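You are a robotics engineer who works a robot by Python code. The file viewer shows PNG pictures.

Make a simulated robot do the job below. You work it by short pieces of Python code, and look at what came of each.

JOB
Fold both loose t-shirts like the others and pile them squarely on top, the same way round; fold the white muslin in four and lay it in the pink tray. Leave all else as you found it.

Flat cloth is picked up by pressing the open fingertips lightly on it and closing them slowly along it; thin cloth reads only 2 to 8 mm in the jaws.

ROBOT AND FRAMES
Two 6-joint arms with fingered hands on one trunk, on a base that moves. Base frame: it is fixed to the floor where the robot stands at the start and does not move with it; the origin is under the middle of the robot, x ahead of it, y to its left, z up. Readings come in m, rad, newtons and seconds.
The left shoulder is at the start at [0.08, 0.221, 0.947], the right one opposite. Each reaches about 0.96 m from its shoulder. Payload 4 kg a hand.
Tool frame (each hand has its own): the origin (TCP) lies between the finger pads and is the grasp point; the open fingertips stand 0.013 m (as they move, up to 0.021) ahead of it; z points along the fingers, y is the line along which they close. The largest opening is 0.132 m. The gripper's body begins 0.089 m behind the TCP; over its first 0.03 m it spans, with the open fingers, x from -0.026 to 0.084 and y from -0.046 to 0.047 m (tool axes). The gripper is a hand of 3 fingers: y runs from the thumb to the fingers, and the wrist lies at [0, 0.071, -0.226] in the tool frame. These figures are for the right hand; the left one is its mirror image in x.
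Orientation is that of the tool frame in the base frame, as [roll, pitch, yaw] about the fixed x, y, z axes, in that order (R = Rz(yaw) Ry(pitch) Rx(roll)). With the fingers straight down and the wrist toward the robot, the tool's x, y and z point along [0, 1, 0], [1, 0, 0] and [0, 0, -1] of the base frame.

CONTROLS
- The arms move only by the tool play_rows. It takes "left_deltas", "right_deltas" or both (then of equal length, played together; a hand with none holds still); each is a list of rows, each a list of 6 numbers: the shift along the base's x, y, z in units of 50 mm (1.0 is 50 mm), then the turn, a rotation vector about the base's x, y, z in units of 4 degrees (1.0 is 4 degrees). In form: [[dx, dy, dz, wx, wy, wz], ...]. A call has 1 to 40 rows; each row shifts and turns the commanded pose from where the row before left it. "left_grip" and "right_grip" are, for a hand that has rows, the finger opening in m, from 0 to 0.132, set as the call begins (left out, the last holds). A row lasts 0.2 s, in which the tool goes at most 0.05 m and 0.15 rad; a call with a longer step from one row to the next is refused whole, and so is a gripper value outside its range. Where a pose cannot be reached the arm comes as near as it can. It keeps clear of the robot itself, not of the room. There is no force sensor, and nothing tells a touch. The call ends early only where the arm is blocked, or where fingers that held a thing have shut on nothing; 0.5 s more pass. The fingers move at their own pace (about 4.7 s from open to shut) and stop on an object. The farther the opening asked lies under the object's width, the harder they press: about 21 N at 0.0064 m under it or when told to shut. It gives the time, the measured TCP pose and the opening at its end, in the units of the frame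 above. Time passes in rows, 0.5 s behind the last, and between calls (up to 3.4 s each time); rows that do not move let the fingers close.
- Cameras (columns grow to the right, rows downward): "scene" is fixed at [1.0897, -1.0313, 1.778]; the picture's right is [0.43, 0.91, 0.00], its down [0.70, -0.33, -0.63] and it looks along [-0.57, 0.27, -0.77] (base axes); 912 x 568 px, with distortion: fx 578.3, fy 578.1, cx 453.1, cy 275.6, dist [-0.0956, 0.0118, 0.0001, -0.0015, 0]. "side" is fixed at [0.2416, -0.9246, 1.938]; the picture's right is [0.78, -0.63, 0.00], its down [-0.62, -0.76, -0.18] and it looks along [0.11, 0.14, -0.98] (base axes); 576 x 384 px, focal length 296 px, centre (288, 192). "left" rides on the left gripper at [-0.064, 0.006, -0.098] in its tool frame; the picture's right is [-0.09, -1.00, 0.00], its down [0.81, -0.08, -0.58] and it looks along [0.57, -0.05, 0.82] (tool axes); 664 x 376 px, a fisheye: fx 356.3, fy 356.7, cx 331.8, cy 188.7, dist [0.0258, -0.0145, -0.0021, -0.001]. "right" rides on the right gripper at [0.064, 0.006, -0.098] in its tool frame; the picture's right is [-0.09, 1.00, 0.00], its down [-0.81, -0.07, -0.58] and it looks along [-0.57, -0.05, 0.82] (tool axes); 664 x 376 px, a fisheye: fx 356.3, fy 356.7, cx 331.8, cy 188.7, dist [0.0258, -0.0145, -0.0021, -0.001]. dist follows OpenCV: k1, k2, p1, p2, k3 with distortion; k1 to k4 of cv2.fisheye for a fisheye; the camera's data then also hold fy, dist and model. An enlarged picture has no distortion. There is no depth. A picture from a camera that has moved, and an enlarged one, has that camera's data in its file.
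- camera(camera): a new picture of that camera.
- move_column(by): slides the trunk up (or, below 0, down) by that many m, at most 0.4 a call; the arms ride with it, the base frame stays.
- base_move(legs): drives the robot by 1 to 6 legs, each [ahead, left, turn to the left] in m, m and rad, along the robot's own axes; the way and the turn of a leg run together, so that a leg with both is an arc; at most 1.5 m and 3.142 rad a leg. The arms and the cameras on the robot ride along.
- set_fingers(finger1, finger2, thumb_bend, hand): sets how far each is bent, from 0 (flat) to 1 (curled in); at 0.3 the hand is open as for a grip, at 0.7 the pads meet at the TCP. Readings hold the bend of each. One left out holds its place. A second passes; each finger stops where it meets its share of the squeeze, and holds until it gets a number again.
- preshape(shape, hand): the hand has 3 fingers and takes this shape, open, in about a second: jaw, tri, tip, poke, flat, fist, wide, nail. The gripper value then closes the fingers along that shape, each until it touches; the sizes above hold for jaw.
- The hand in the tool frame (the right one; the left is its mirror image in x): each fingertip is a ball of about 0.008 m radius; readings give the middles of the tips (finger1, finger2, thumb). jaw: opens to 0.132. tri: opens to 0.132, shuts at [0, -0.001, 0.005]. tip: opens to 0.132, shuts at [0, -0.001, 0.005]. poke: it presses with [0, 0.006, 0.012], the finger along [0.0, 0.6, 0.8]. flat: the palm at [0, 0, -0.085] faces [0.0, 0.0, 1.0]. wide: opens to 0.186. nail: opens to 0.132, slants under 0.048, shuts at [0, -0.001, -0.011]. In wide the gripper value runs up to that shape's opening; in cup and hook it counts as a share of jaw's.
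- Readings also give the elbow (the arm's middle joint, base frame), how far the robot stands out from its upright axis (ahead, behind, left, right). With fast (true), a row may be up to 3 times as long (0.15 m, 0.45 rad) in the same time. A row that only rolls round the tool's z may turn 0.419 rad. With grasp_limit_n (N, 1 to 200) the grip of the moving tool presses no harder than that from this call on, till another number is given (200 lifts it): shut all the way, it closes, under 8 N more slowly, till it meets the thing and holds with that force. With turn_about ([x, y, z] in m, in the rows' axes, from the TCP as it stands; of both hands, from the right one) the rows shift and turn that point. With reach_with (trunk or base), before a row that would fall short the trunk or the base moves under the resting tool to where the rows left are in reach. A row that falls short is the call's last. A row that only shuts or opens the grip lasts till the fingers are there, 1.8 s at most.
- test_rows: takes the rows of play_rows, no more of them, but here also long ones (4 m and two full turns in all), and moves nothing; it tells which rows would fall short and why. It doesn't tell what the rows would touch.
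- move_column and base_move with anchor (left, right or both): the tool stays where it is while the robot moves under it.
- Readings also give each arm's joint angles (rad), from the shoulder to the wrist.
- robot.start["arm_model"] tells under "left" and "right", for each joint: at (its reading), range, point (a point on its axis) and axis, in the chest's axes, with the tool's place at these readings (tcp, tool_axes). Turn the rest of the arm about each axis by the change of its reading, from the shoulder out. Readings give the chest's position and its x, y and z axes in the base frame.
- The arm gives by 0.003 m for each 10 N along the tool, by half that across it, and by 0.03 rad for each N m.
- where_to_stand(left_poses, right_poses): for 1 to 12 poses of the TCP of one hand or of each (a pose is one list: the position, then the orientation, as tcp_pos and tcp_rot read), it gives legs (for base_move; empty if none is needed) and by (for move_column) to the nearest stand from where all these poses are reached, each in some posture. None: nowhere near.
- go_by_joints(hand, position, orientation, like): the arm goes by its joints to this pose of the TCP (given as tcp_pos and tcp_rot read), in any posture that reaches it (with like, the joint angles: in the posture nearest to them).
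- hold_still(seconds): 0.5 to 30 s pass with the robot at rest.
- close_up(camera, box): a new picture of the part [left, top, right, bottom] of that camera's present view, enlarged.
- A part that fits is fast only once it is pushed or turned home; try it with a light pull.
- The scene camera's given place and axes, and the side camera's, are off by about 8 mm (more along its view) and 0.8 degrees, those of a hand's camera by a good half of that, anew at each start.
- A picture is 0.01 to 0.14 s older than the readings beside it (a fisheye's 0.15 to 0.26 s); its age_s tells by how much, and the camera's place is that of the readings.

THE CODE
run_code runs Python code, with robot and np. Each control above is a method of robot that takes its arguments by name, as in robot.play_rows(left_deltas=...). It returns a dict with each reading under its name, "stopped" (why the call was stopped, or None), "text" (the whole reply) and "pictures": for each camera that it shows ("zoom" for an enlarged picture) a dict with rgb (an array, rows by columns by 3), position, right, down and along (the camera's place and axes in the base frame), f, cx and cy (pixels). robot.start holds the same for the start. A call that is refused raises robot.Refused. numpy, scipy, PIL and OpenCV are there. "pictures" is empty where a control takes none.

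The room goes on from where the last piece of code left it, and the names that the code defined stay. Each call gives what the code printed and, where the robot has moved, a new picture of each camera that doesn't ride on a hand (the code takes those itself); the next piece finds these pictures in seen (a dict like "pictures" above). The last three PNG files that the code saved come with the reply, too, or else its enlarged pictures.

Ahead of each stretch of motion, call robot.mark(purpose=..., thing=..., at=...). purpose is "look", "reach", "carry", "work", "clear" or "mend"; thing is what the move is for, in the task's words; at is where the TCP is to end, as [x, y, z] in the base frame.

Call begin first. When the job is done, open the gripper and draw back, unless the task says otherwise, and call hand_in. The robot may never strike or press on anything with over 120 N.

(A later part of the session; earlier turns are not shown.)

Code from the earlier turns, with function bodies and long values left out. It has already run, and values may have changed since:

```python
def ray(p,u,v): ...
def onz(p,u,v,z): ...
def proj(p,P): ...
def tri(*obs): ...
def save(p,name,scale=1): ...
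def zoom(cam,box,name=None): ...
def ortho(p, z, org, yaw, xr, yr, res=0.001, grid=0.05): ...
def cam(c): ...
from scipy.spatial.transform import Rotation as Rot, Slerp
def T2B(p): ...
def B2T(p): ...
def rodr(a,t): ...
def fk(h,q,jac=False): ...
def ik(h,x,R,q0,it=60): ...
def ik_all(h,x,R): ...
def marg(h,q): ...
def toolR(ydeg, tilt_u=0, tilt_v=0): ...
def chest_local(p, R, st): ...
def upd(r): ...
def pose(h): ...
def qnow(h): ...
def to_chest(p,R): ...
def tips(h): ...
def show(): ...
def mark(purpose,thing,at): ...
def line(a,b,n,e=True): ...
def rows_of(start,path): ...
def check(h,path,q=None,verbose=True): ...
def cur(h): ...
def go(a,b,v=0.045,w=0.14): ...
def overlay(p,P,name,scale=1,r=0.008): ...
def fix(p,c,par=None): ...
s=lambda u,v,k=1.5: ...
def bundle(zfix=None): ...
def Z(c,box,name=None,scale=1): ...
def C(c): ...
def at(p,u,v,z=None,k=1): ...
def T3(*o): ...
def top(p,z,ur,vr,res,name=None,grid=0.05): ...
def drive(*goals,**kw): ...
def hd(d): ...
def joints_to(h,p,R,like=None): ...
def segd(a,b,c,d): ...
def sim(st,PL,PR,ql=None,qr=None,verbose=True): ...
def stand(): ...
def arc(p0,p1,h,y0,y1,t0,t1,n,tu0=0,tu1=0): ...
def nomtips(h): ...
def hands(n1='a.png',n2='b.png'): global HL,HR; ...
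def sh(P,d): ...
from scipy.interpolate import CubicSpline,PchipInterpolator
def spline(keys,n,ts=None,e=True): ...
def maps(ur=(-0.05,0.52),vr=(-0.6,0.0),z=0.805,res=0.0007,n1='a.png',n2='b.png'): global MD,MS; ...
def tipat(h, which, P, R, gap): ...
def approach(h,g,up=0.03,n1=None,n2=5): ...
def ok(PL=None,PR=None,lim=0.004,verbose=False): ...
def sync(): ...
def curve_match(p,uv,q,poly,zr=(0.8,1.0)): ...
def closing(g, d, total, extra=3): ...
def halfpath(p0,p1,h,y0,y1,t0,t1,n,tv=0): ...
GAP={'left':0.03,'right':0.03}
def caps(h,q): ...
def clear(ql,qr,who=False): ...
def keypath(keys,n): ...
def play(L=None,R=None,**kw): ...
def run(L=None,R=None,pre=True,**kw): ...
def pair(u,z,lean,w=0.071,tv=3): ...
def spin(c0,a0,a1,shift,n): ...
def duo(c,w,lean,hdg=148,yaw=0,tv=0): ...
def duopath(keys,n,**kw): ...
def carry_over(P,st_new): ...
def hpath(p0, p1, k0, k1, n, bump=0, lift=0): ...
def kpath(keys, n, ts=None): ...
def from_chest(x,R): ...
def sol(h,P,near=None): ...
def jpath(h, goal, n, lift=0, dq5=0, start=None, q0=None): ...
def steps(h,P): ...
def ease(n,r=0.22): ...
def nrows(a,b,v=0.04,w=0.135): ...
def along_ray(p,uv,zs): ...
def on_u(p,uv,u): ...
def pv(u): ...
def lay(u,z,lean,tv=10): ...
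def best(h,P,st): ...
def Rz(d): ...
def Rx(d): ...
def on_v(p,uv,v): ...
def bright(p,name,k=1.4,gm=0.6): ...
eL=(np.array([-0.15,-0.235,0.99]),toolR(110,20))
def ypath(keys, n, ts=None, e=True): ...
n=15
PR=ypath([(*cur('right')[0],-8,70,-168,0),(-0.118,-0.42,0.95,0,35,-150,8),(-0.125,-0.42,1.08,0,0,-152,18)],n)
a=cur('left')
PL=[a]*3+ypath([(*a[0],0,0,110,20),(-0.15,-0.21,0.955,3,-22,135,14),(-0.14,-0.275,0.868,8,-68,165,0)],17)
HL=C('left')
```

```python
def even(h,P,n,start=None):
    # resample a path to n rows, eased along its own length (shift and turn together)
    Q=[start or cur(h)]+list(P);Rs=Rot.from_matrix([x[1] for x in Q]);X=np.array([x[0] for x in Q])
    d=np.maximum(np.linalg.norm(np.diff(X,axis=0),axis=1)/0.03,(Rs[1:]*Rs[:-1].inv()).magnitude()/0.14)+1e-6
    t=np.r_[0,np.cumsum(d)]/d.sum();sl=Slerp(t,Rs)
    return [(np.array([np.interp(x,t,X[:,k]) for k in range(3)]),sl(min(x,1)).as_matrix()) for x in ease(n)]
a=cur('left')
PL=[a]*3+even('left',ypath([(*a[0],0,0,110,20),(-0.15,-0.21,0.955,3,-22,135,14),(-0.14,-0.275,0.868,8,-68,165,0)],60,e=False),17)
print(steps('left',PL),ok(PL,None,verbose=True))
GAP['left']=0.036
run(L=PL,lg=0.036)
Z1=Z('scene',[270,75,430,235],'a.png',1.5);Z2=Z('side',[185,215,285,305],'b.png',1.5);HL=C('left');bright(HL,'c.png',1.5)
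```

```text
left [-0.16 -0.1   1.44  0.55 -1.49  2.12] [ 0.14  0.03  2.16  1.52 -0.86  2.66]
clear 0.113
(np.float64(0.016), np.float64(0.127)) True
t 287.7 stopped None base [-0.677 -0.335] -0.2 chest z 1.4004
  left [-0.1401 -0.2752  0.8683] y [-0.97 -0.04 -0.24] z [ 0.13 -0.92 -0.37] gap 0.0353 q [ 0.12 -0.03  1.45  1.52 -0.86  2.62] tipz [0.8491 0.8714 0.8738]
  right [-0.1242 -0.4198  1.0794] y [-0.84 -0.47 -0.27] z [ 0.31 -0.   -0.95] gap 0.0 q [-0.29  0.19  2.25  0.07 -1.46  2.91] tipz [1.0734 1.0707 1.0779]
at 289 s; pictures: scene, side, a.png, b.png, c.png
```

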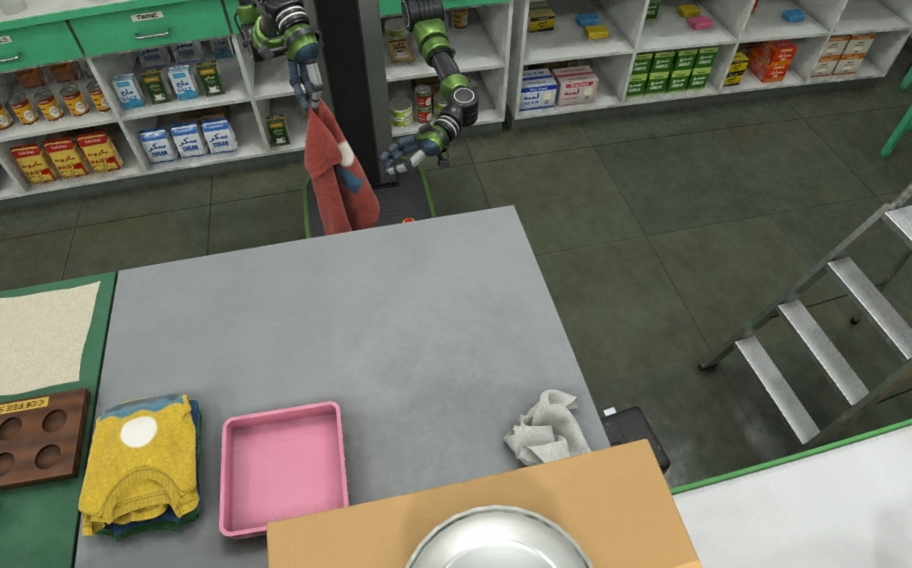

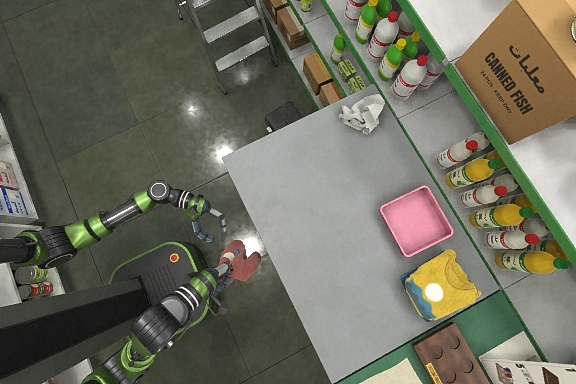

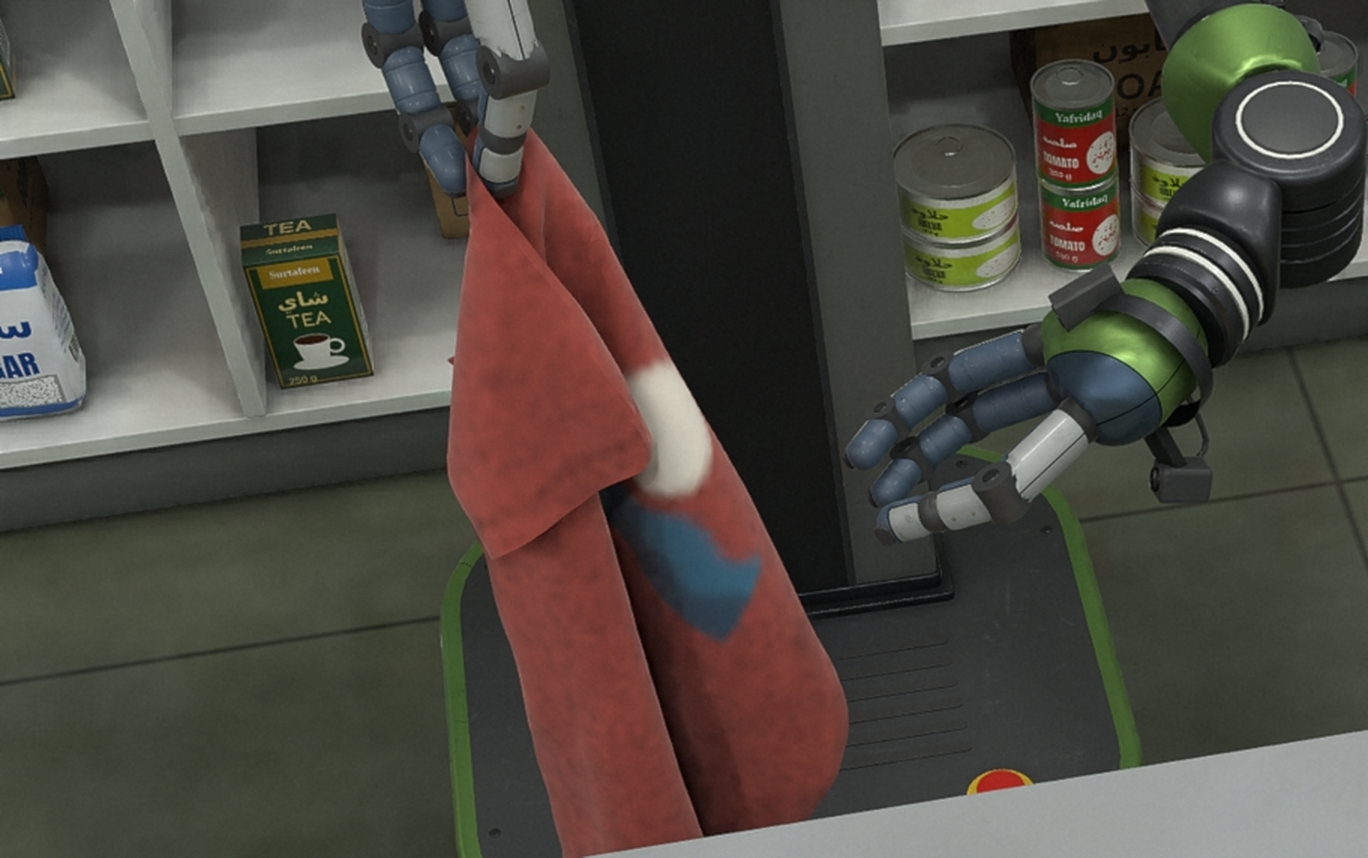

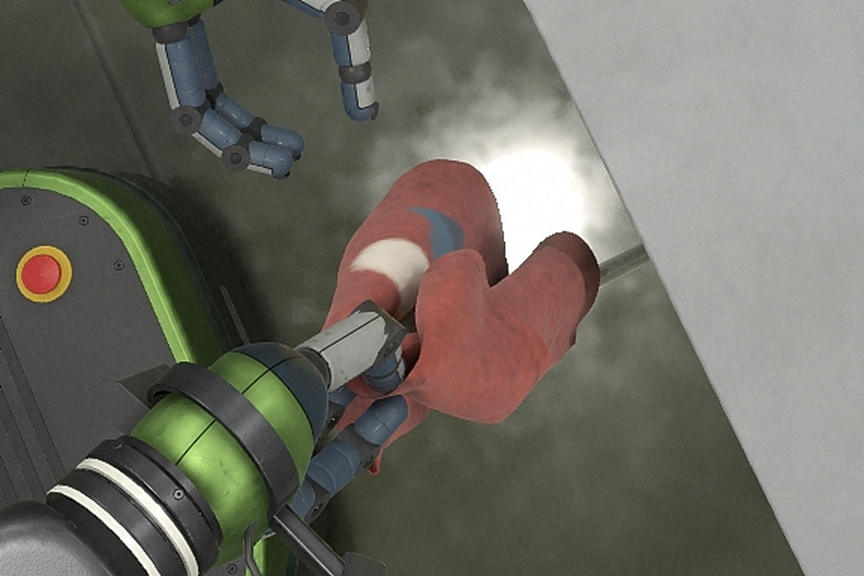

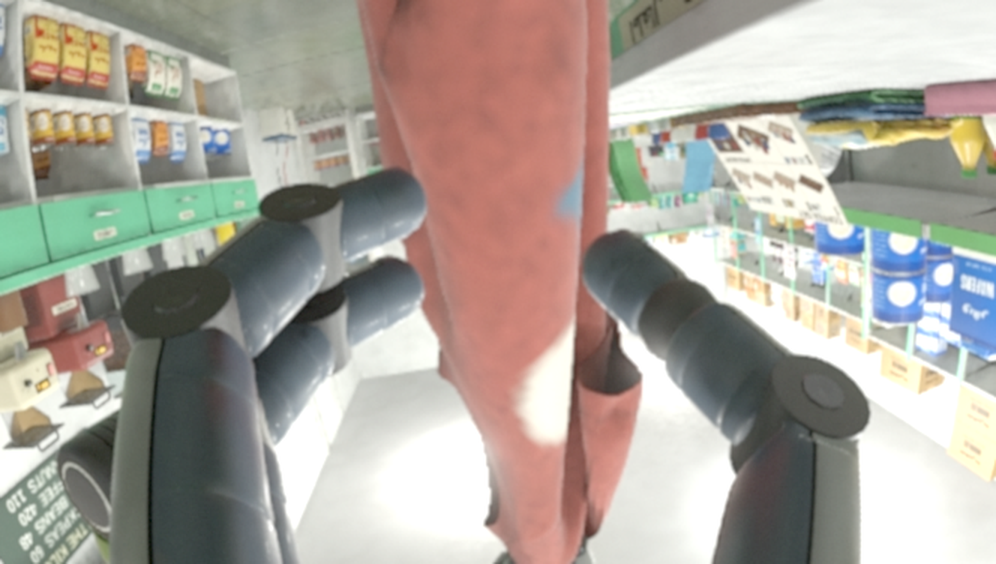

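```python
print('tipA',T3((Z1,*s(449,360)),(HL,*s(440,372))),T3((Z2,*s(375,472)),(HL,*s(440,372))),T3((Z2,*s(375,472)),(HL,*s(485,522))),T3((Z2,*s(375,472)),(Z1,*s(449,360))))
HR=C('right');bright(HR,'a.png',1.5)
Z3=Z('left',[200,0,480,376]);bright(Z3,'b.png',1.4,0.9)
Z2=Z('side',[210,245,260,295],'c.png',1.5)
```

```text
tipA (array([-0.1756, -0.4576,  0.9558]), 0.0042) (array([-0.1759, -0.458 ,  0.9588]), 0.0024) (array([-0.1588, -0.4526,  1.0652]), 0.0117) (array([-0.1753, -0.4589,  0.9512]), 0.0003)
at 294 s; pictures: a.png, b.png, c.png
```

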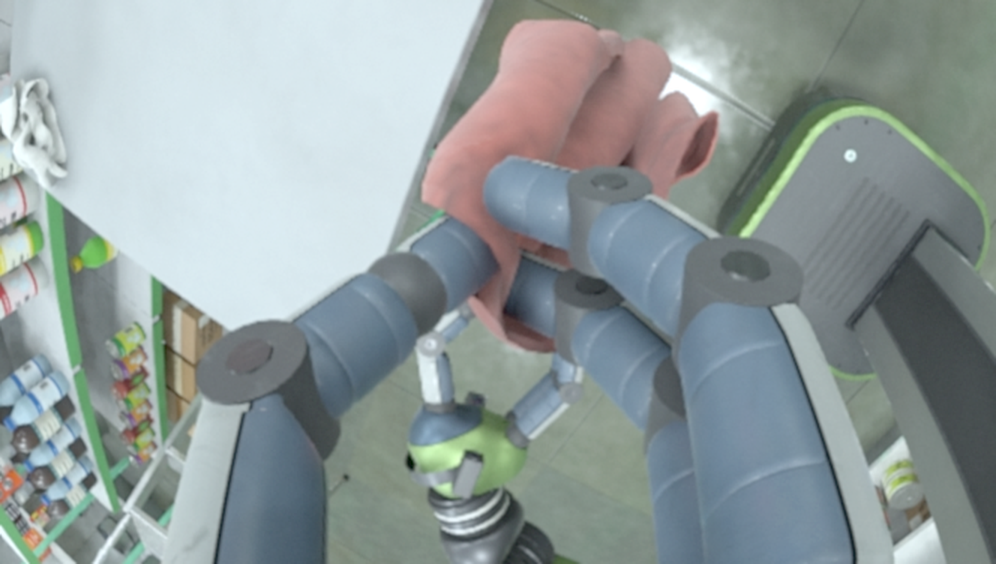

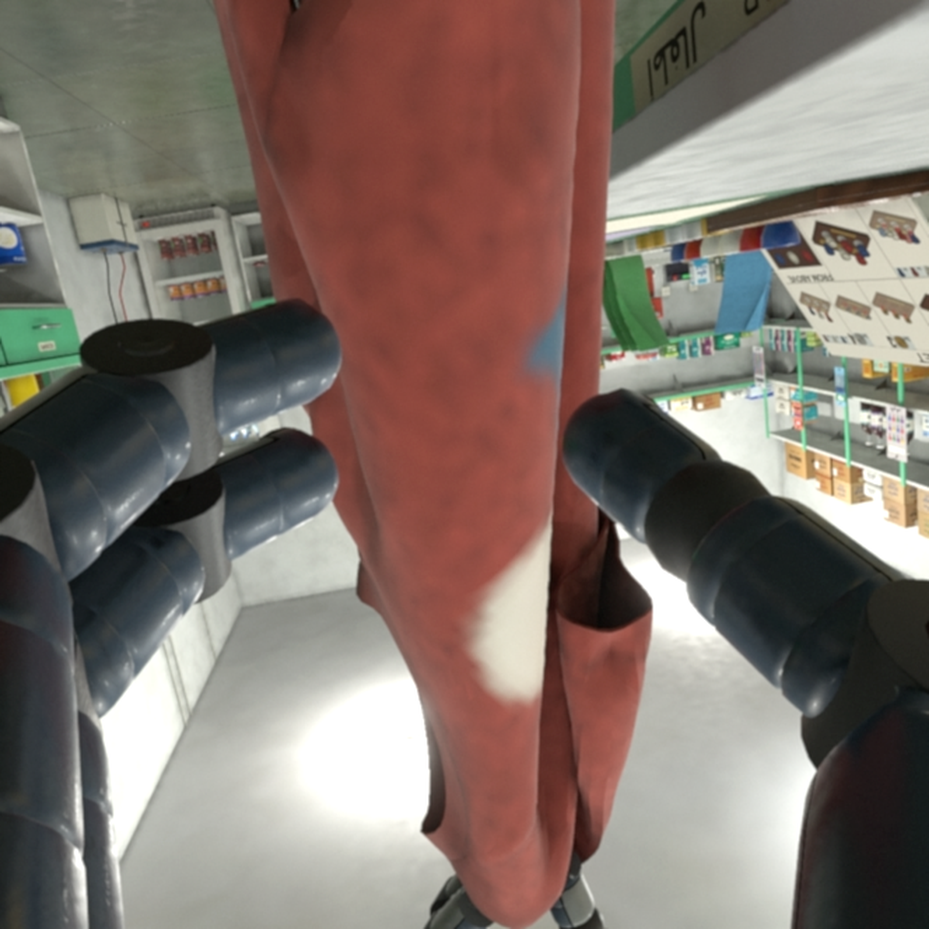

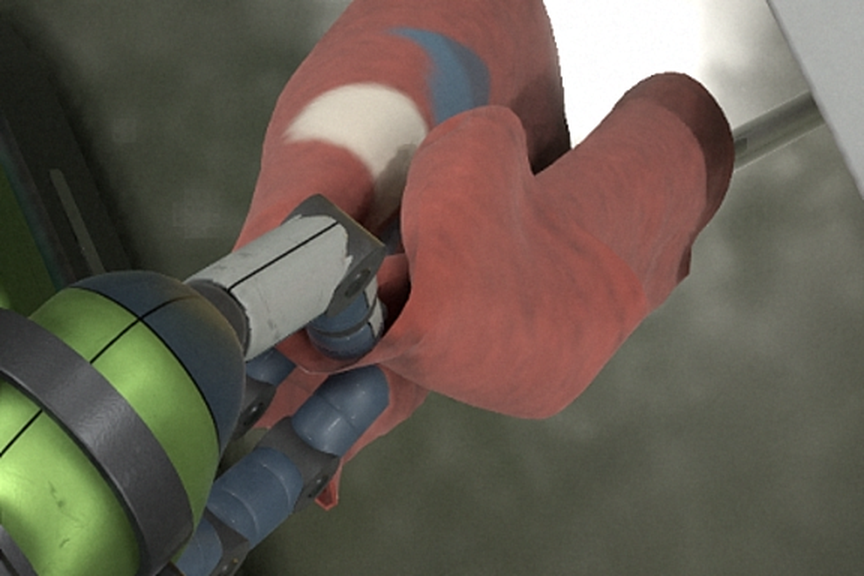

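```python
q0=qnow('left');qr=qnow('right')
for tv,hdg in((70,165),(80,165),(70,150),(90,160)):
    q=q0
    for yaw in range(10,151,10):
        P=(np.array([-0.165,-0.435,0.86]),Rz(yaw)@Rx(-tv)@toolR(hdg,0))
        q,e=ik('left',*to_chest(*P),q)
        if yaw>=80 and yaw%20==0: print(tv,hdg,'z heading',yaw-90,np.round(q,2),round(e,3),round(clear(q,qr),3))
```

```text
70 165 z heading -10 [-1.04  0.12  1.23  1.67  1.52  2.94] 0.0 0.052
70 165 z heading 10 [-1.08  0.38  0.87  1.8   1.87  3.  ] 0.031 0.027
70 165 z heading 30 [-1.07  0.77  0.19  2.07  1.97  3.  ] 0.116 -0.03
70 165 z heading 50 [-1.05  0.82  0.19  2.21  1.97  3.  ] 0.187 -0.046
80 165 z heading -10 [-1.11 -0.21  0.73  2.86 -1.59  0.61] 0.692 0.203
80 165 z heading 10 [-1.29  0.3   0.03  2.86 -1.97  0.99] 0.856 0.134
80 165 z heading 30 [-1.53  0.16  0.03  2.86 -1.97  1.17] 1.063 0.22
80 165 z heading 50 [-1.03  0.89  0.03 -0.84 -1.92  0.64] 0.152 -0.053
70 150 z heading -10 [-1.16 -0.33  0.97  2.86 -1.44  0.39] 0.686 0.19
70 150 z heading 10 [-1.5   0.29  0.03  2.86 -1.97  0.53] 0.904 0.17
70 150 z heading 30 [-1.07  0.63  0.43 -1.26 -1.97 -0.04] 0.028 -0.005
70 150 z heading 50 [-1.03  0.71  0.43 -1.03 -1.97  0.06] 0.106 -0.022
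90 160 z heading -10 [-1.03  0.38  0.03  2.86 -1.97  0.93] 0.625 0.095
90 160 z heading 10 [-1.24  0.2   0.03  2.86 -1.97  0.96] 0.822 0.18
90 160 z heading 30 [-1.5   0.03  0.03  2.86 -1.97  1.03] 1.037 0.264
90 160 z heading 50 [-1.06  0.85  0.03 -0.99 -1.95  0.59] 0.185 -0.045
at 294 s; pictures: none, as the robot has not moved
```

```python
for tv in(60,70,80,90):
    for hdg in(155,165,175):
        out=[]
        for yaw in(85,95,105):
            P=(np.array([-0.165,-0.435,0.865]),Rz(yaw)@Rx(-tv)@toolR(hdg,0))
            q,e=ik('left',*to_chest(*P),[-1.04,0.12,1.23,1.67,1.52,2.8],100)
            out.append((np.round(q,2).tolist(),round(e,3),round(clear(q,qr),3)))
        print(tv,hdg,*out)
print(clear(q,qr,True))
```

```text
60 155 ([-1.04, 0.15, 1.29, 1.72, 1.56, 2.62], np.float64(0.0), np.float64(0.034)) ([-1.06, 0.26, 1.13, 1.76, 1.75, 2.69], np.float64(0.0), np.float64(0.029)) ([-1.06, 0.39, 0.94, 1.82, 1.9, 2.8], np.float64(0.0), np.float64(0.019))
60 165 ([-1.03, 0.16, 1.3, 1.82, 1.61, 2.73], np.float64(0.0), np.float64(0.031)) ([-1.05, 0.27, 1.15, 1.86, 1.79, 2.82], np.float64(0.0), np.float64(0.027)) ([-1.05, 0.4, 0.96, 1.92, 1.93, 2.94], np.float64(0.0), np.float64(0.015))
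60 175 ([-1.02, 0.17, 1.32, 1.92, 1.65, 2.84], np.float64(0.0), np.float64(0.029)) ([-1.04, 0.28, 1.17, 1.96, 1.82, 2.95], np.float64(0.0), np.float64(0.024)) ([-1.04, 0.4, 0.99, 2.02, 1.95, 3.0], np.float64(0.024), np.float64(0.013))
70 155 ([-1.06, 0.16, 1.15, 1.58, 1.6, 2.84], np.float64(0.0), np.float64(0.051)) ([-1.08, 0.29, 0.97, 1.65, 1.78, 2.9], np.float64(0.0), np.float64(0.038)) ([-1.08, 0.46, 0.72, 1.74, 1.94, 3.0], np.float64(0.005), np.float64(0.02))
70 165 ([-1.06, 0.17, 1.18, 1.69, 1.62, 2.95], np.float64(0.0), np.float64(0.044)) ([-1.08, 0.3, 1.0, 1.75, 1.8, 3.0], np.float64(0.008), np.float64(0.033)) ([-1.08, 0.45, 0.77, 1.84, 1.95, 3.0], np.float64(0.046), np.float64(0.018))
70 175 ([-1.05, 0.17, 1.21, 1.8, 1.64, 3.0], np.float64(0.017), np.float64(0.039)) ([-1.07, 0.29, 1.05, 1.85, 1.81, 3.0], np.float64(0.045), np.float64(0.03)) ([-1.07, 0.43, 0.84, 1.94, 1.95, 3.0], np.float64(0.084), np.float64(0.017))
80 155 ([-1.07, 0.21, 0.96, 1.46, 1.66, 3.0], np.float64(0.025), np.float64(0.074)) ([-1.09, 0.36, 0.74, 1.56, 1.84, 3.0], np.float64(0.044), np.float64(0.047)) ([-1.1, 0.6, 0.34, 1.71, 1.97, 3.0], np.float64(0.102), np.float64(0.012))
80 165 ([-1.07, 0.2, 1.01, 1.57, 1.66, 3.0], np.float64(0.057), np.float64(0.067)) ([-1.09, 0.34, 0.81, 1.66, 1.84, 3.0], np.float64(0.079), np.float64(0.043)) ([-1.1, 0.53, 0.51, 1.79, 1.97, 3.0], np.float64(0.124), np.float64(0.017))
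80 175 ([-1.07, 0.19, 1.07, 1.68, 1.66, 3.0], np.float64(0.087), np.float64(0.06)) ([-1.09, 0.32, 0.89, 1.76, 1.83, 3.0], np.float64(0.112), np.float64(0.041)) ([-1.09, 0.47, 0.65, 1.87, 1.97, 3.0], np.float64(0.151), np.float64(0.018))
90 155 ([-1.07, 0.3, 0.71, 1.37, 1.77, 3.0], np.float64(0.104), np.float64(0.085)) ([-1.09, 0.5, 0.37, 1.52, 1.94, 3.0], np.float64(0.14), np.float64(0.044)) ([-1.1, 0.43, 0.59, 1.55, 1.97, 3.0], np.float64(0.158), np.float64(0.041))
90 165 ([-1.08, 0.26, 0.81, 1.47, 1.74, 3.0], np.float64(0.132), np.float64(0.083)) ([-1.1, 0.43, 0.55, 1.6, 1.91, 3.0], np.float64(0.159), np.float64(0.049)) ([-1.11, 0.62, 0.22, 1.75, 1.97, 3.0], np.float64(0.203), np.float64(0.012))
90 175 ([-1.08, 0.22, 0.91, 1.57, 1.7, 3.0], np.float64(0.159), np.float64(0.079)) ([-1.1, 0.37, 0.7, 1.68, 1.88, 3.0], np.float64(0.183), np.float64(0.05)) ([-1.11, 0.56, 0.38, 1.82, 1.97, 3.0], np.float64(0.232), np.float64(0.016))
(np.float64(0.015627475767939082), 1, 0)
at 294 s; pictures: none, as the robot has not moved
```

```python
for uv in((358,595),(358,560),(335,490),(310,410),(285,300),(265,190),(240,100)):
    print(uv,[on_v(Z3,s(*uv,1.4),v).tolist() for v in(-0.42,-0.44,-0.455)])
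print([np.round(from_chest(x,np.eye(3))[0],3) for x in fk('right',qr)[2]])
def chk(h,P,q,qo):
    out=[]
    for p,R in P:
        q,e=ik(h,*to_chest(p,R),q);out.append((*np.round(q,2),round(e,3),round(clear(q,qo) if h=='left' else clear(qo,q),3)))
    return np.array(out)
np.set_printoptions(suppress=True,linewidth=150)
a=cur('left')
PL=even('left',ypath([(*a[0],8,-68,165,0),(-0.205,-0.325,0.865,40,-72,158,0),(-0.225,-0.425,0.865,80,-72,153,0)],60,e=False),16)
print(chk('left',PL,qnow('left'),qr))
```

```text
(358, 595) [[-0.1748, -0.42, 0.9456], [-0.1769, -0.44, 0.9533], [-0.1786, -0.455, 0.959]]
(358, 560) [[-0.1723, -0.42, 0.9324], [-0.1743, -0.44, 0.9391], [-0.1758, -0.455, 0.9441]]
(335, 490) [[-0.1756, -0.42, 0.9054], [-0.1778, -0.44, 0.91], [-0.1795, -0.455, 0.9134]]
(310, 410) [[-0.1787, -0.42, 0.876], [-0.1812, -0.44, 0.8784], [-0.183, -0.455, 0.8801]]
(285, 300) [[-0.1796, -0.42, 0.8384], [-0.1822, -0.44, 0.8379], [-0.1841, -0.455, 0.8374]]
(265, 190) [[-0.179, -0.42, 0.8033], [-0.1815, -0.44, 0.8001], [-0.1834, -0.455, 0.7977]]
(240, 100) [[-0.1811, -0.42, 0.7758], [-0.1838, -0.44, 0.7704], [-0.1858, -0.455, 0.7664]]
[array([-0.598, -0.553,  1.504]), array([-0.598, -0.553,  1.401]), array([-0.495, -0.523,  1.039]), array([-0.4  , -0.495,  1.098]), array([-0.255, -0.452,  1.276]), array([-0.201, -0.431,  1.237])]
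[[ 0.11  -0.05   1.46   1.54  -0.84   2.6    0.     0.223]
 [ 0.1   -0.1    1.5    1.58  -0.78   2.57   0.     0.223]
 [ 0.06  -0.16   1.55   1.66  -0.68   2.51   0.     0.222]
 [-0.    -0.24   1.6    1.8   -0.54   2.38   0.     0.22 ]
 [-0.1   -0.31   1.64   2.06  -0.39   2.13   0.     0.219]
 [-0.22  -0.35   1.67   2.64  -0.26   1.58   0.     0.217]
 [-0.31  -0.38   1.68   2.86  -0.26   0.87   0.155  0.22 ]
 [-0.43  -0.38   1.67   2.86  -0.39   0.34   0.316  0.196]
 [-0.64  -0.36   1.49   2.86  -0.71   0.22   0.387  0.197]
 [-0.82  -0.35   1.31   2.86  -1.     0.25   0.45   0.165]
 [-0.98  -0.36   1.16   2.86  -1.25   0.3    0.522  0.155]
 [-1.12  -0.37   1.02   2.86  -1.47   0.4    0.601  0.185]
 [-1.15  -0.48   1.11   2.86  -1.4    0.56   0.646  0.217]
 [-1.24  -0.49   1.15   2.86  -1.33   0.27   0.675  0.216]
 [-1.52  -0.1    0.35   2.86  -1.97   0.2    0.763  0.273]
 [-1.48   2.16   0.03   2.86  -1.97  -2.8    1.17   0.175]]
at 294 s; pictures: none, as the robot has not moved
```

```python
def wpath(h,pos,wr,q0):
    # tool poses for given TCP places and given wrist joints
    q=np.array(q0,float);P=[];Qs=[]
    for p,w in zip(pos,wr):
        q[3:]=w;x=to_chest(p,np.eye(3))[0]
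        for i in range(50):
            y,S_,_,J=fk(h,q,True);e=x-y
            if np.linalg.norm(e)<1e-5:break
            q[:3]+=np.linalg.solve(J[:3,:3].T@J[:3,:3]+1e-5*np.eye(3),J[:3,:3].T@e)
        P.append(from_chest(*fk(h,q)[:2]));Qs.append(q.copy())
    return P,np.array(Qs)
def swing(h,keys,w1,n,q0=None,wmid=None):
    q0=ik(h,*to_chest(*cur(h)),qnow(h))[0] if q0 is None else q0
    ts=np.linspace(0,1,len(keys));f=CubicSpline(ts,np.array(keys,float),bc_type='natural');t=np.array(ease(n))
    W_=[q0[3:]+(np.array(w1)-q0[3:])*x for x in t]
    return wpath(h,f(t),W_,q0)
tg=(np.array([-0.235,-0.425,0.868]),Rz(80)@Rx(-72)@toolR(153,0))
qt,e=ik('left',*to_chest(*tg),[-1.04,0.12,1.23,1.67,1.52,2.8],100);print(np.round(qt,2),e,clear(qt,qr,True))
PL,Qs=swing('left',[cur('left')[0],(-0.21,-0.325,0.868),tg[0]],qt[3:],16)
print(np.c_[np.round(Qs,2),[round(clear(q,qr),3) for q in Qs],np.round([R[:,2] for p,R in PL],2)],steps('left',PL))
print(robot.test_rows(left_deltas=rows_of(cur('left'),PL))['text'][:900])
```

```text
[-1.2  -0.    1.33  1.55  1.65  2.82] 7.867787862756646e-07 (np.float64(0.037781398327817343), 2, 0)
[[ 0.11  -0.05   1.48   1.52  -0.82   2.62   0.223  0.16  -0.91  -0.38 ]
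 [ 0.08  -0.11   1.54   1.53  -0.72   2.63   0.222  0.22  -0.9   -0.38 ]
 [ 0.03  -0.19   1.62   1.53  -0.57   2.64   0.22   0.31  -0.87  -0.39 ]
 [-0.05  -0.27   1.69   1.53  -0.38   2.65   0.218  0.4   -0.82  -0.4  ]
 [-0.15  -0.33   1.75   1.53  -0.18   2.67   0.216  0.48  -0.78  -0.41 ]
 [-0.27  -0.37   1.78   1.53   0.01   2.69   0.215  0.54  -0.73  -0.42 ]
 [-0.39  -0.4    1.8    1.53   0.2    2.7    0.213  0.59  -0.69  -0.43 ]
 [-0.52  -0.41   1.8    1.54   0.39   2.72   0.212  0.64  -0.64  -0.43 ]
 [-0.65  -0.4    1.79   1.54   0.59   2.73   0.186  0.68  -0.6   -0.42 ]
 [-0.78  -0.37   1.76   1.54   0.78   2.75   0.16   0.73  -0.55  -0.41 ]
 [-0.9   -0.33   1.71   1.54   0.97   2.77   0.132  0.77  -0.5   -0.39 ]
 [-1.01  -0.26   1.64   1.54   1.16   2.78   0.104  0.82  -0.43  -0.37 ]
 [-1.1   -0.18   1.55   1.55   1.36   2.8    0.075  0.87  -0.34  -0.35 ]
 [-1.16  -0.1    1.45   1.55   1.51   2.81   0.053  0.91  -0.26  -0.33 ]
 [-1.19  -0.03   1.37   1.55   1.61   2.82   0.042  0.93  -0.2   -0.31 ]
 [-1.2   -0.     1.33   1.55   1.65   2.82   0.038  0.94  -0.17  -0.31 ]] (np.float64(0.017), np.float64(0.11))
every row is in reach
left fingertips at the last pose, as now bent (base frame): [[-0.065, -0.871, 0.845], [-0.064, -0.883, 0.866], [-0.041, -0.835, 0.879]]
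at 298 s; pictures: scene, side
```

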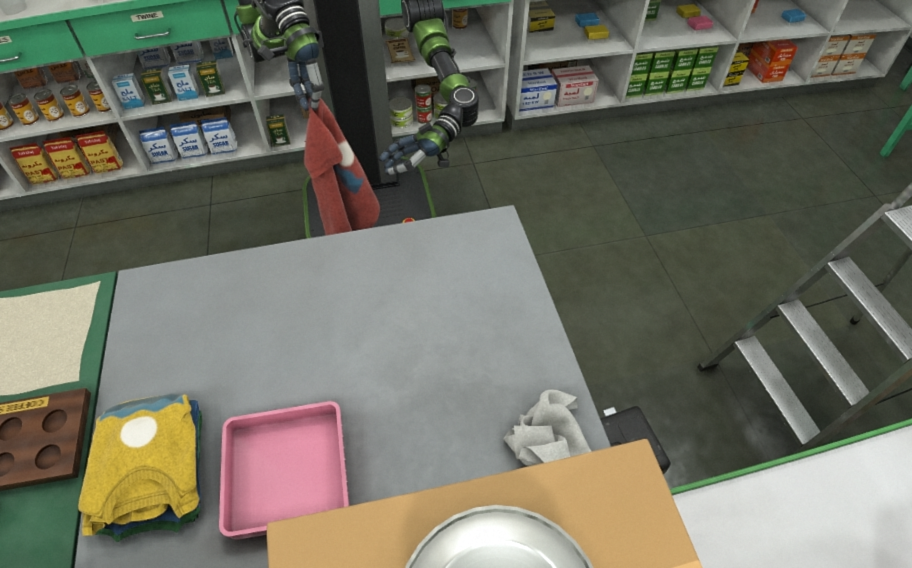

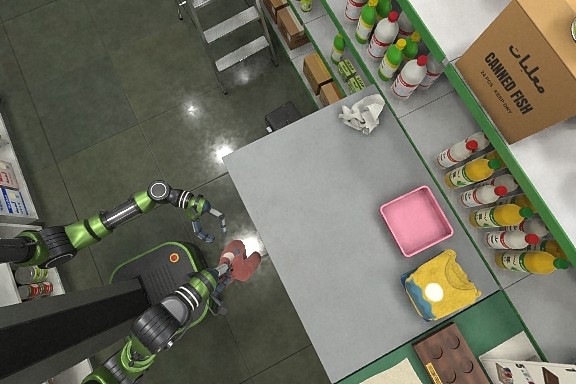

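```python
tg=(np.array([-0.232,-0.42,0.865]),Rz(77)@Rx(-72)@toolR(154,0))
qt,e=ik('left',*to_chest(*tg),[-1.04,0.12,1.23,1.67,1.52,2.8],100);print(np.round(qt,2),e,clear(qt,qr,True))
PL,Qs=swing('left',[cur('left')[0],(-0.21,-0.325,0.868),tg[0]],qt[3:],17)
print(robot.test_rows(left_deltas=rows_of(cur('left'),PL))['text'][:22])
mark('reach','red t-shirt',(-0.17,-0.43,0.86))
play(L=PL)
Z1=Z('scene',[270,75,430,235],'a.png',1.2);Z2=Z('side',[175,225,275,315],'b.png',1.5);HL=C('left');bright(HL,'c.png',1.5,0.8)
```

```text
[-1.18 -0.04  1.37  1.54  1.58  2.84] 8.487465311324496e-07 (np.float64(0.0484776190212727), 2, 0)
every row is in reach

t 306.0 stopped None base [-0.677 -0.335] -0.2 chest z 1.4004
  left [-0.2323 -0.4201  0.8652] y [-0.34 -0.85 -0.42] z [ 0.93 -0.22 -0.31] gap 0.0353 q [-1.18 -0.04  1.38  1.54  1.58  2.84] tipz [0.8421 0.8635 0.8758]
  right [-0.1242 -0.4205  1.0794] y [-0.84 -0.47 -0.27] z [ 0.31 -0.   -0.95] gap 0.0 q [-0.29  0.19  2.25  0.07 -1.46  2.91] tipz [1.0734 1.0707 1.0779]
at 308 s; pictures: scene, side, a.png, b.png, c.png
```

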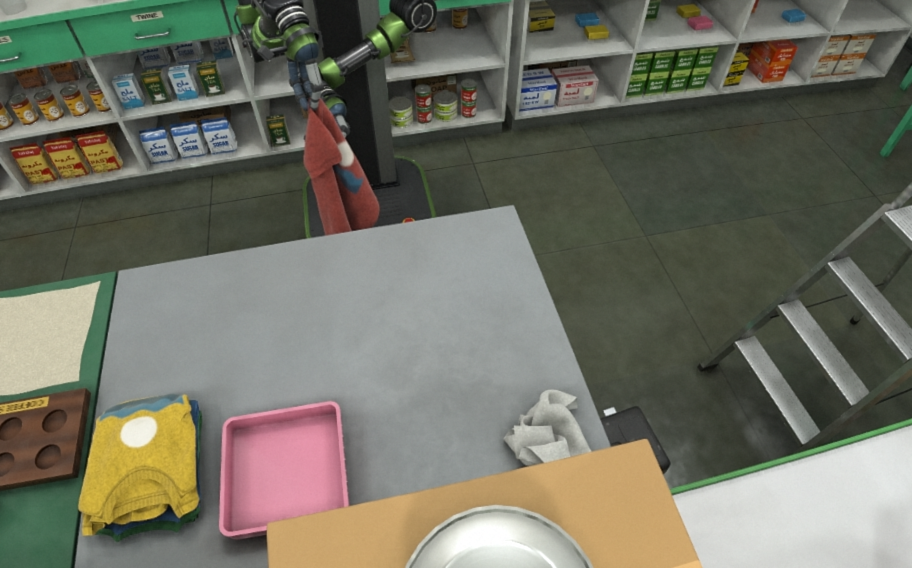

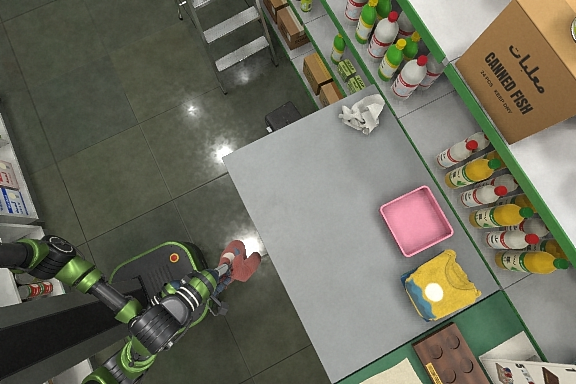

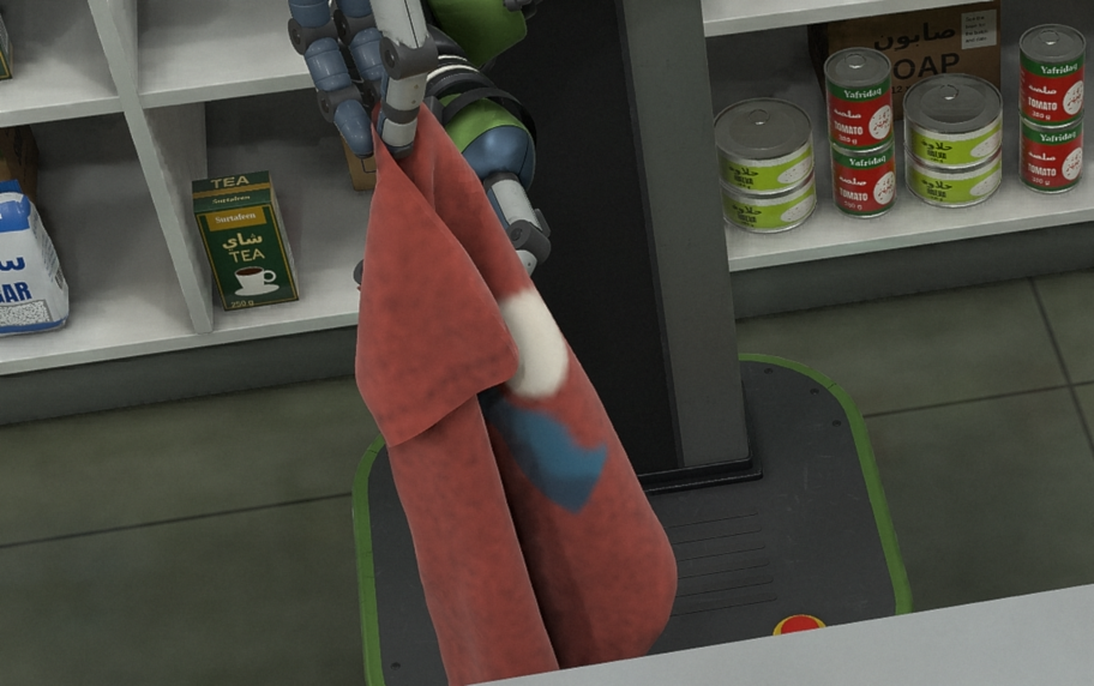

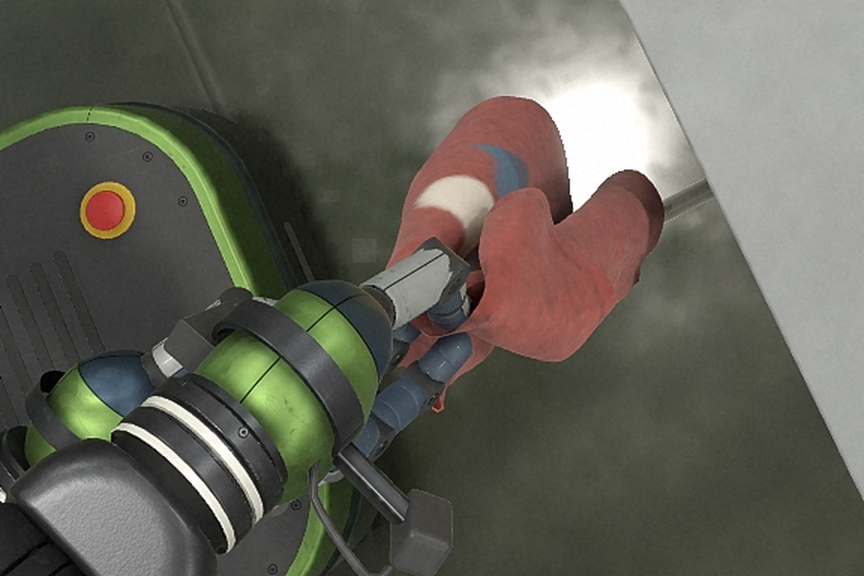

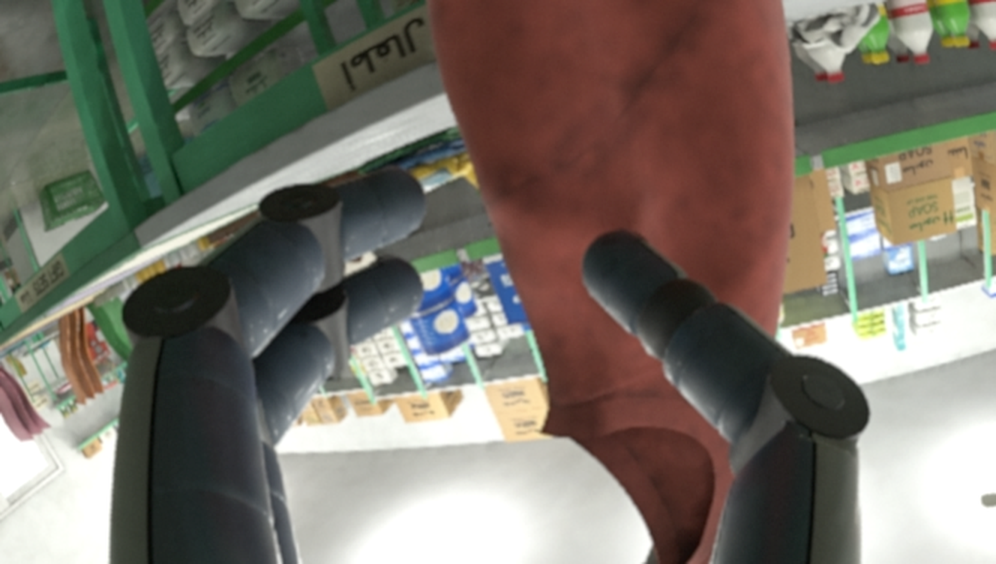

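```python
poly=[s(*x,1.4) for x in((358,595),(358,560),(335,490),(310,410),(285,300),(265,190),(240,100))]
print('tip',T3((HL,*s(543,433)),(Z3,*s(358,595,1.4))))
for uv in((548,390),(540,350),(526,310),(505,255),(490,215),(478,185),(447,100)):
    print(uv,curve_match(HL,s(*uv),Z3,poly,(0.7,1.0)),on_u(HL,s(*uv),-0.17))
Z4=Z('left',[230,60,480,330]);bright(Z4,'c.png',1.4,0.7)
ZR=Z('right',[330,0,520,160]);bright(ZR,'a.png',1.2,0.9)
```

```text
tip (array([-0.1761, -0.4532,  0.9531]), 0.0053)
(548, 390) (array([-0.1759, -0.4459,  0.9286]), np.float64(1.0)) [-0.17   -0.4486  0.9319]
(540, 350) (array([-0.1773, -0.4429,  0.9113]), np.float64(1.5)) [-0.17   -0.4461  0.9146]
(526, 310) (array([-0.1794, -0.4419,  0.8947]), np.float64(0.6)) [-0.17   -0.446   0.8981]
(505, 255) (array([-0.1825, -0.4409,  0.8737]), np.float64(2.1)) [-0.17   -0.4463  0.8766]
(490, 215) (array([-0.1801, -0.442 ,  0.8602]), np.float64(3.5)) [-0.17   -0.4465  0.8616]
(478, 185) (array([-0.1814, -0.4418,  0.8496]), np.float64(1.6)) [-0.17   -0.4469  0.8505]
(447, 100) (array([-0.1827, -0.4412,  0.8211]), np.float64(1.2)) [-0.17   -0.4467  0.8197]
at 312 s; pictures: c.png, a.png
```

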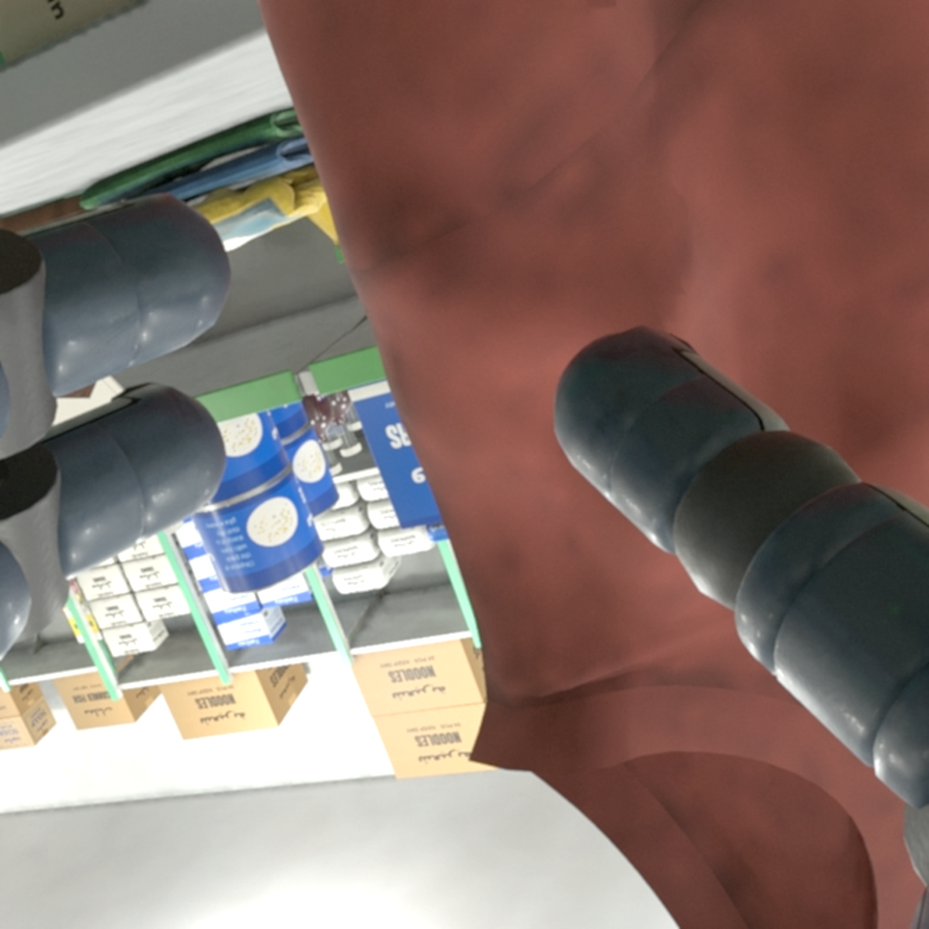

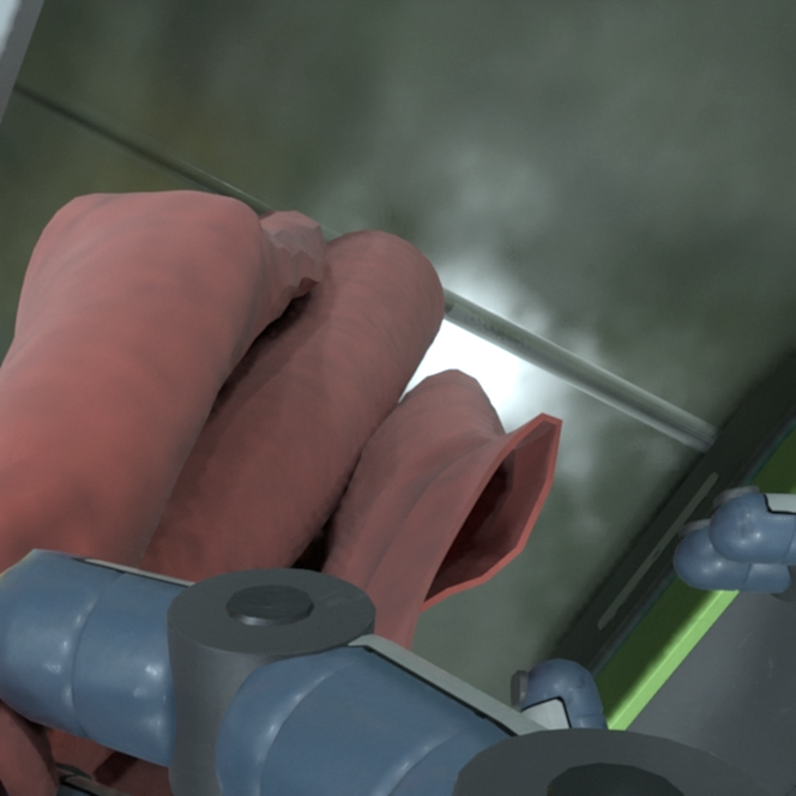

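```python
RgL=Rz(99)@Rx(-63)@toolR(165,0);print(np.round(RgL,2))
def tips_of(P,gap):
    g=gap/2+0.008;return P[0]+np.array([[-.012,g,.005],[.012,g,.005],[0,-g-.001,.004]])@P[1].T
G1=tipat('left','f',(-0.153,-0.468,0.872),RgL,0.085);G2=tipat('left','f',(-0.152,-0.432,0.872),RgL,0.085)
for G in(G1,G2):
    q,e=ik('left',*to_chest(*G),qnow('left'),100);print(np.round(G[0],3),np.round(q,2),round(e,4),clear(q,qr,True),np.round(tips_of(G,0.085),3).tolist())
pts=np.r_[tips_of(G1,0.085)[:2],tips_of(G2,0.085)[:2],[[-0.172,-0.444,0.875],[-0.176,-0.455,0.953]]]
ZRb=dict(ZR);ZRb['rgb']=np.clip((ZR['rgb']/255.)**0.8*280,0,255).astype(np.uint8)
overlay(ZRb,T2B(pts),'a.png',1.3)
```

```text
[[ 0.47  0.04  0.88]
 [-0.19 -0.97  0.14]
 [ 0.86 -0.23 -0.45]]
[-0.159 -0.42   0.886] [-1.03  0.27  1.18  1.82  1.85  2.83] 0.0 (np.float64(0.02668956856742144), 1, 1) [[-0.159, -0.466, 0.862], [-0.147, -0.47, 0.882], [-0.158, -0.369, 0.896]]
[-0.158 -0.384  0.886] [-0.99  0.18  1.3   1.8   1.81  2.78] 0.0 (np.float64(0.039757253507698695), 2, 1) [[-0.158, -0.43, 0.862], [-0.146, -0.434, 0.882], [-0.157, -0.333, 0.896]]
[[535.4, 326.8], [502.4, 284.1], [433.7, 486.1], [395.8, 457.7], [532.6, 465.4], [627.0, 492.8]]
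at 312 s; pictures: a.png
```

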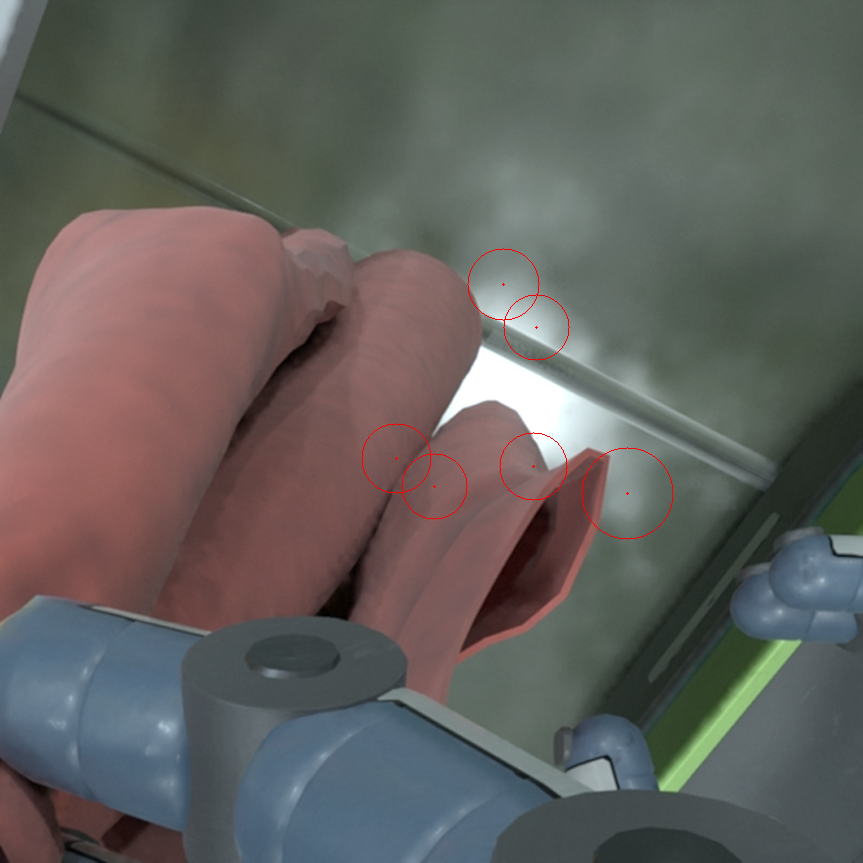

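```python
a=cur('left');m=line(a,G1,2,False)[0]
PL=spline([a,(np.array([-0.213,-0.432,0.878]),m[1]),G1],10)+line(G1,G2,5)
GAP['left']=0.085
print(steps('left',PL))
run(L=PL,lg=0.085)
HL=C('left');bright(HL,'c.png',1.5,0.7);ZR=Z('right',[330,0,560,200]);bright(ZR,'a.png',1.3,0.9)
```

```text
(np.float64(0.015), np.float64(0.063))
clear 0.005
Traceback (most recent call last):
  File "code117", line 5, in <module>
    run(L=PL,lg=0.085)
    ~~~^^^^^^^^^^^^^^^
  File "code57", line 11, in run
    assert ok(L,R),'path not fit'
           ~~^^^^^
AssertionError: path not fit
at 312 s; pictures: none, as the robot has not moved
```

```python
RgL=Rz(96)@Rx(-66)@toolR(162,0)
G1=tipat('left','f',(-0.154,-0.466,0.872),RgL,0.085);G2=tipat('left','f',(-0.153,-0.432,0.872),RgL,0.085)
a=cur('left');m=line(a,G1,4,False)[0]
PL=even('left',spline([a,(np.array([-0.200,-0.426,0.876]),m[1]),G1],40,e=False),10)
PL=[a]*2+PL+line(G1,G2,5)
c=chk('left',PL,qnow('left'),qr);gp=np.minimum(0.085,0.036+0.0056*np.arange(1,len(PL)+1))
print(np.c_[c,np.round([tips_of(P,g_)[1] for P,g_ in zip(PL,gp)],3)])
```

```text
Traceback (most recent call last):
  File "code118", line 4, in <module>
    PL=even('left',spline([a,(np.array([-0.200,-0.426,0.876]),m[1]),G1],40,e=False),10)
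  File "code108", line 6, in even
    return [(np.array([np.interp(x,t,X[:,k]) for k in range(3)]),sl(min(x,1)).as_matrix()) for x in ease(n)]
                                                                 ~~^^^^^^^^^^
ValueError: Interpolation times must be within the range [0.0, 0.9999999999999999], both inclusive.
at 312 s; pictures: none, as the robot has not moved
```

```python
def even(h,P,n,start=None):
    Q=[start or cur(h)]+list(P);Rs=Rot.from_matrix([x[1] for x in Q]);X=np.array([x[0] for x in Q])
    d=np.maximum(np.linalg.norm(np.diff(X,axis=0),axis=1)/0.03,(Rs[1:]*Rs[:-1].inv()).magnitude()/0.14)+1e-6
    t=np.r_[0,np.cumsum(d)];t/=t[-1];sl=Slerp(t,Rs)
    return [(np.array([np.interp(x,t,X[:,k]) for k in range(3)]),sl(min(max(x,0),1)).as_matrix()) for x in ease(n)]
PL=even('left',spline([a,(np.array([-0.200,-0.426,0.876]),m[1]),G1],40,e=False),10)
PL=[a]*2+PL+line(G1,G2,5)
c=chk('left',PL,qnow('left'),qr);gp=np.minimum(0.085,0.036+0.0056*np.arange(1,len(PL)+1))
print(np.c_[c,np.round([tips_of(P,g_)[1] for P,g_ in zip(PL,gp)],3)])
```

```text
[[-1.18  -0.04   1.37   1.54   1.58   2.84   0.     0.049 -0.235 -0.451  0.862]
 [-1.18  -0.04   1.37   1.54   1.58   2.84   0.     0.049 -0.236 -0.454  0.861]
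 [-1.17  -0.03   1.36   1.55   1.58   2.84   0.     0.046 -0.233 -0.457  0.861]
 [-1.15  -0.     1.35   1.56   1.59   2.83   0.     0.04  -0.224 -0.462  0.863]
 [-1.13   0.03   1.33   1.58   1.6    2.82   0.     0.034 -0.212 -0.467  0.866]
 [-1.11   0.06   1.32   1.6    1.62   2.81   0.     0.03  -0.201 -0.47   0.869]
 [-1.1    0.09   1.3    1.62   1.65   2.81   0.     0.026 -0.192 -0.472  0.871]
 [-1.09   0.13   1.27   1.65   1.69   2.81   0.     0.025 -0.182 -0.473  0.873]
 [-1.07   0.16   1.25   1.68   1.72   2.81   0.     0.026 -0.172 -0.474  0.876]
 [-1.05   0.2    1.23   1.71   1.75   2.81   0.     0.03  -0.161 -0.472  0.879]
 [-1.04   0.22   1.2    1.73   1.78   2.81   0.     0.035 -0.153 -0.47   0.882]
 [-1.04   0.24   1.2    1.74   1.79   2.81   0.     0.035 -0.149 -0.469  0.883]
 [-1.03   0.22   1.21   1.74   1.78   2.81   0.     0.038 -0.149 -0.465  0.883]
 [-1.02   0.2    1.24   1.73   1.77   2.8    0.     0.039 -0.149 -0.456  0.883]
 [-1.01   0.18   1.27   1.73   1.76   2.79   0.     0.041 -0.149 -0.448  0.883]
 [-1.     0.16   1.29   1.73   1.75   2.78   0.     0.044 -0.148 -0.44   0.883]
 [-0.99   0.15   1.31   1.73   1.75   2.78   0.     0.045 -0.148 -0.435  0.883]]
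at 312 s; pictures: none, as the robot has not moved
```

```python
run(L=PL,lg=0.085)
HL=C('left');bright(HL,'c.png',1.5,0.7);ZR=Z('right',[330,0,560,200]);bright(ZR,'a.png',1.3,0.9)
```

```text
clear 0.025
t 320.3 stopped None base [-0.677 -0.335] -0.2 chest z 1.4004
  left [-0.1567 -0.3842  0.8889] y [-0.03 -0.96 -0.29] z [ 0.91  0.1  -0.4 ] gap 0.0854 q [-1.    0.14  1.32  1.72  1.75  2.77] tipz [0.8625 0.882  0.9024]
  right [-0.1242 -0.4205  1.0794] y [-0.84 -0.47 -0.27] z [ 0.31 -0.   -0.95] gap 0.0 q [-0.29  0.19  2.25  0.07 -1.46  2.91] tipz [1.0734 1.0707 1.0779]
at 321 s; pictures: scene, side, c.png, a.png
```

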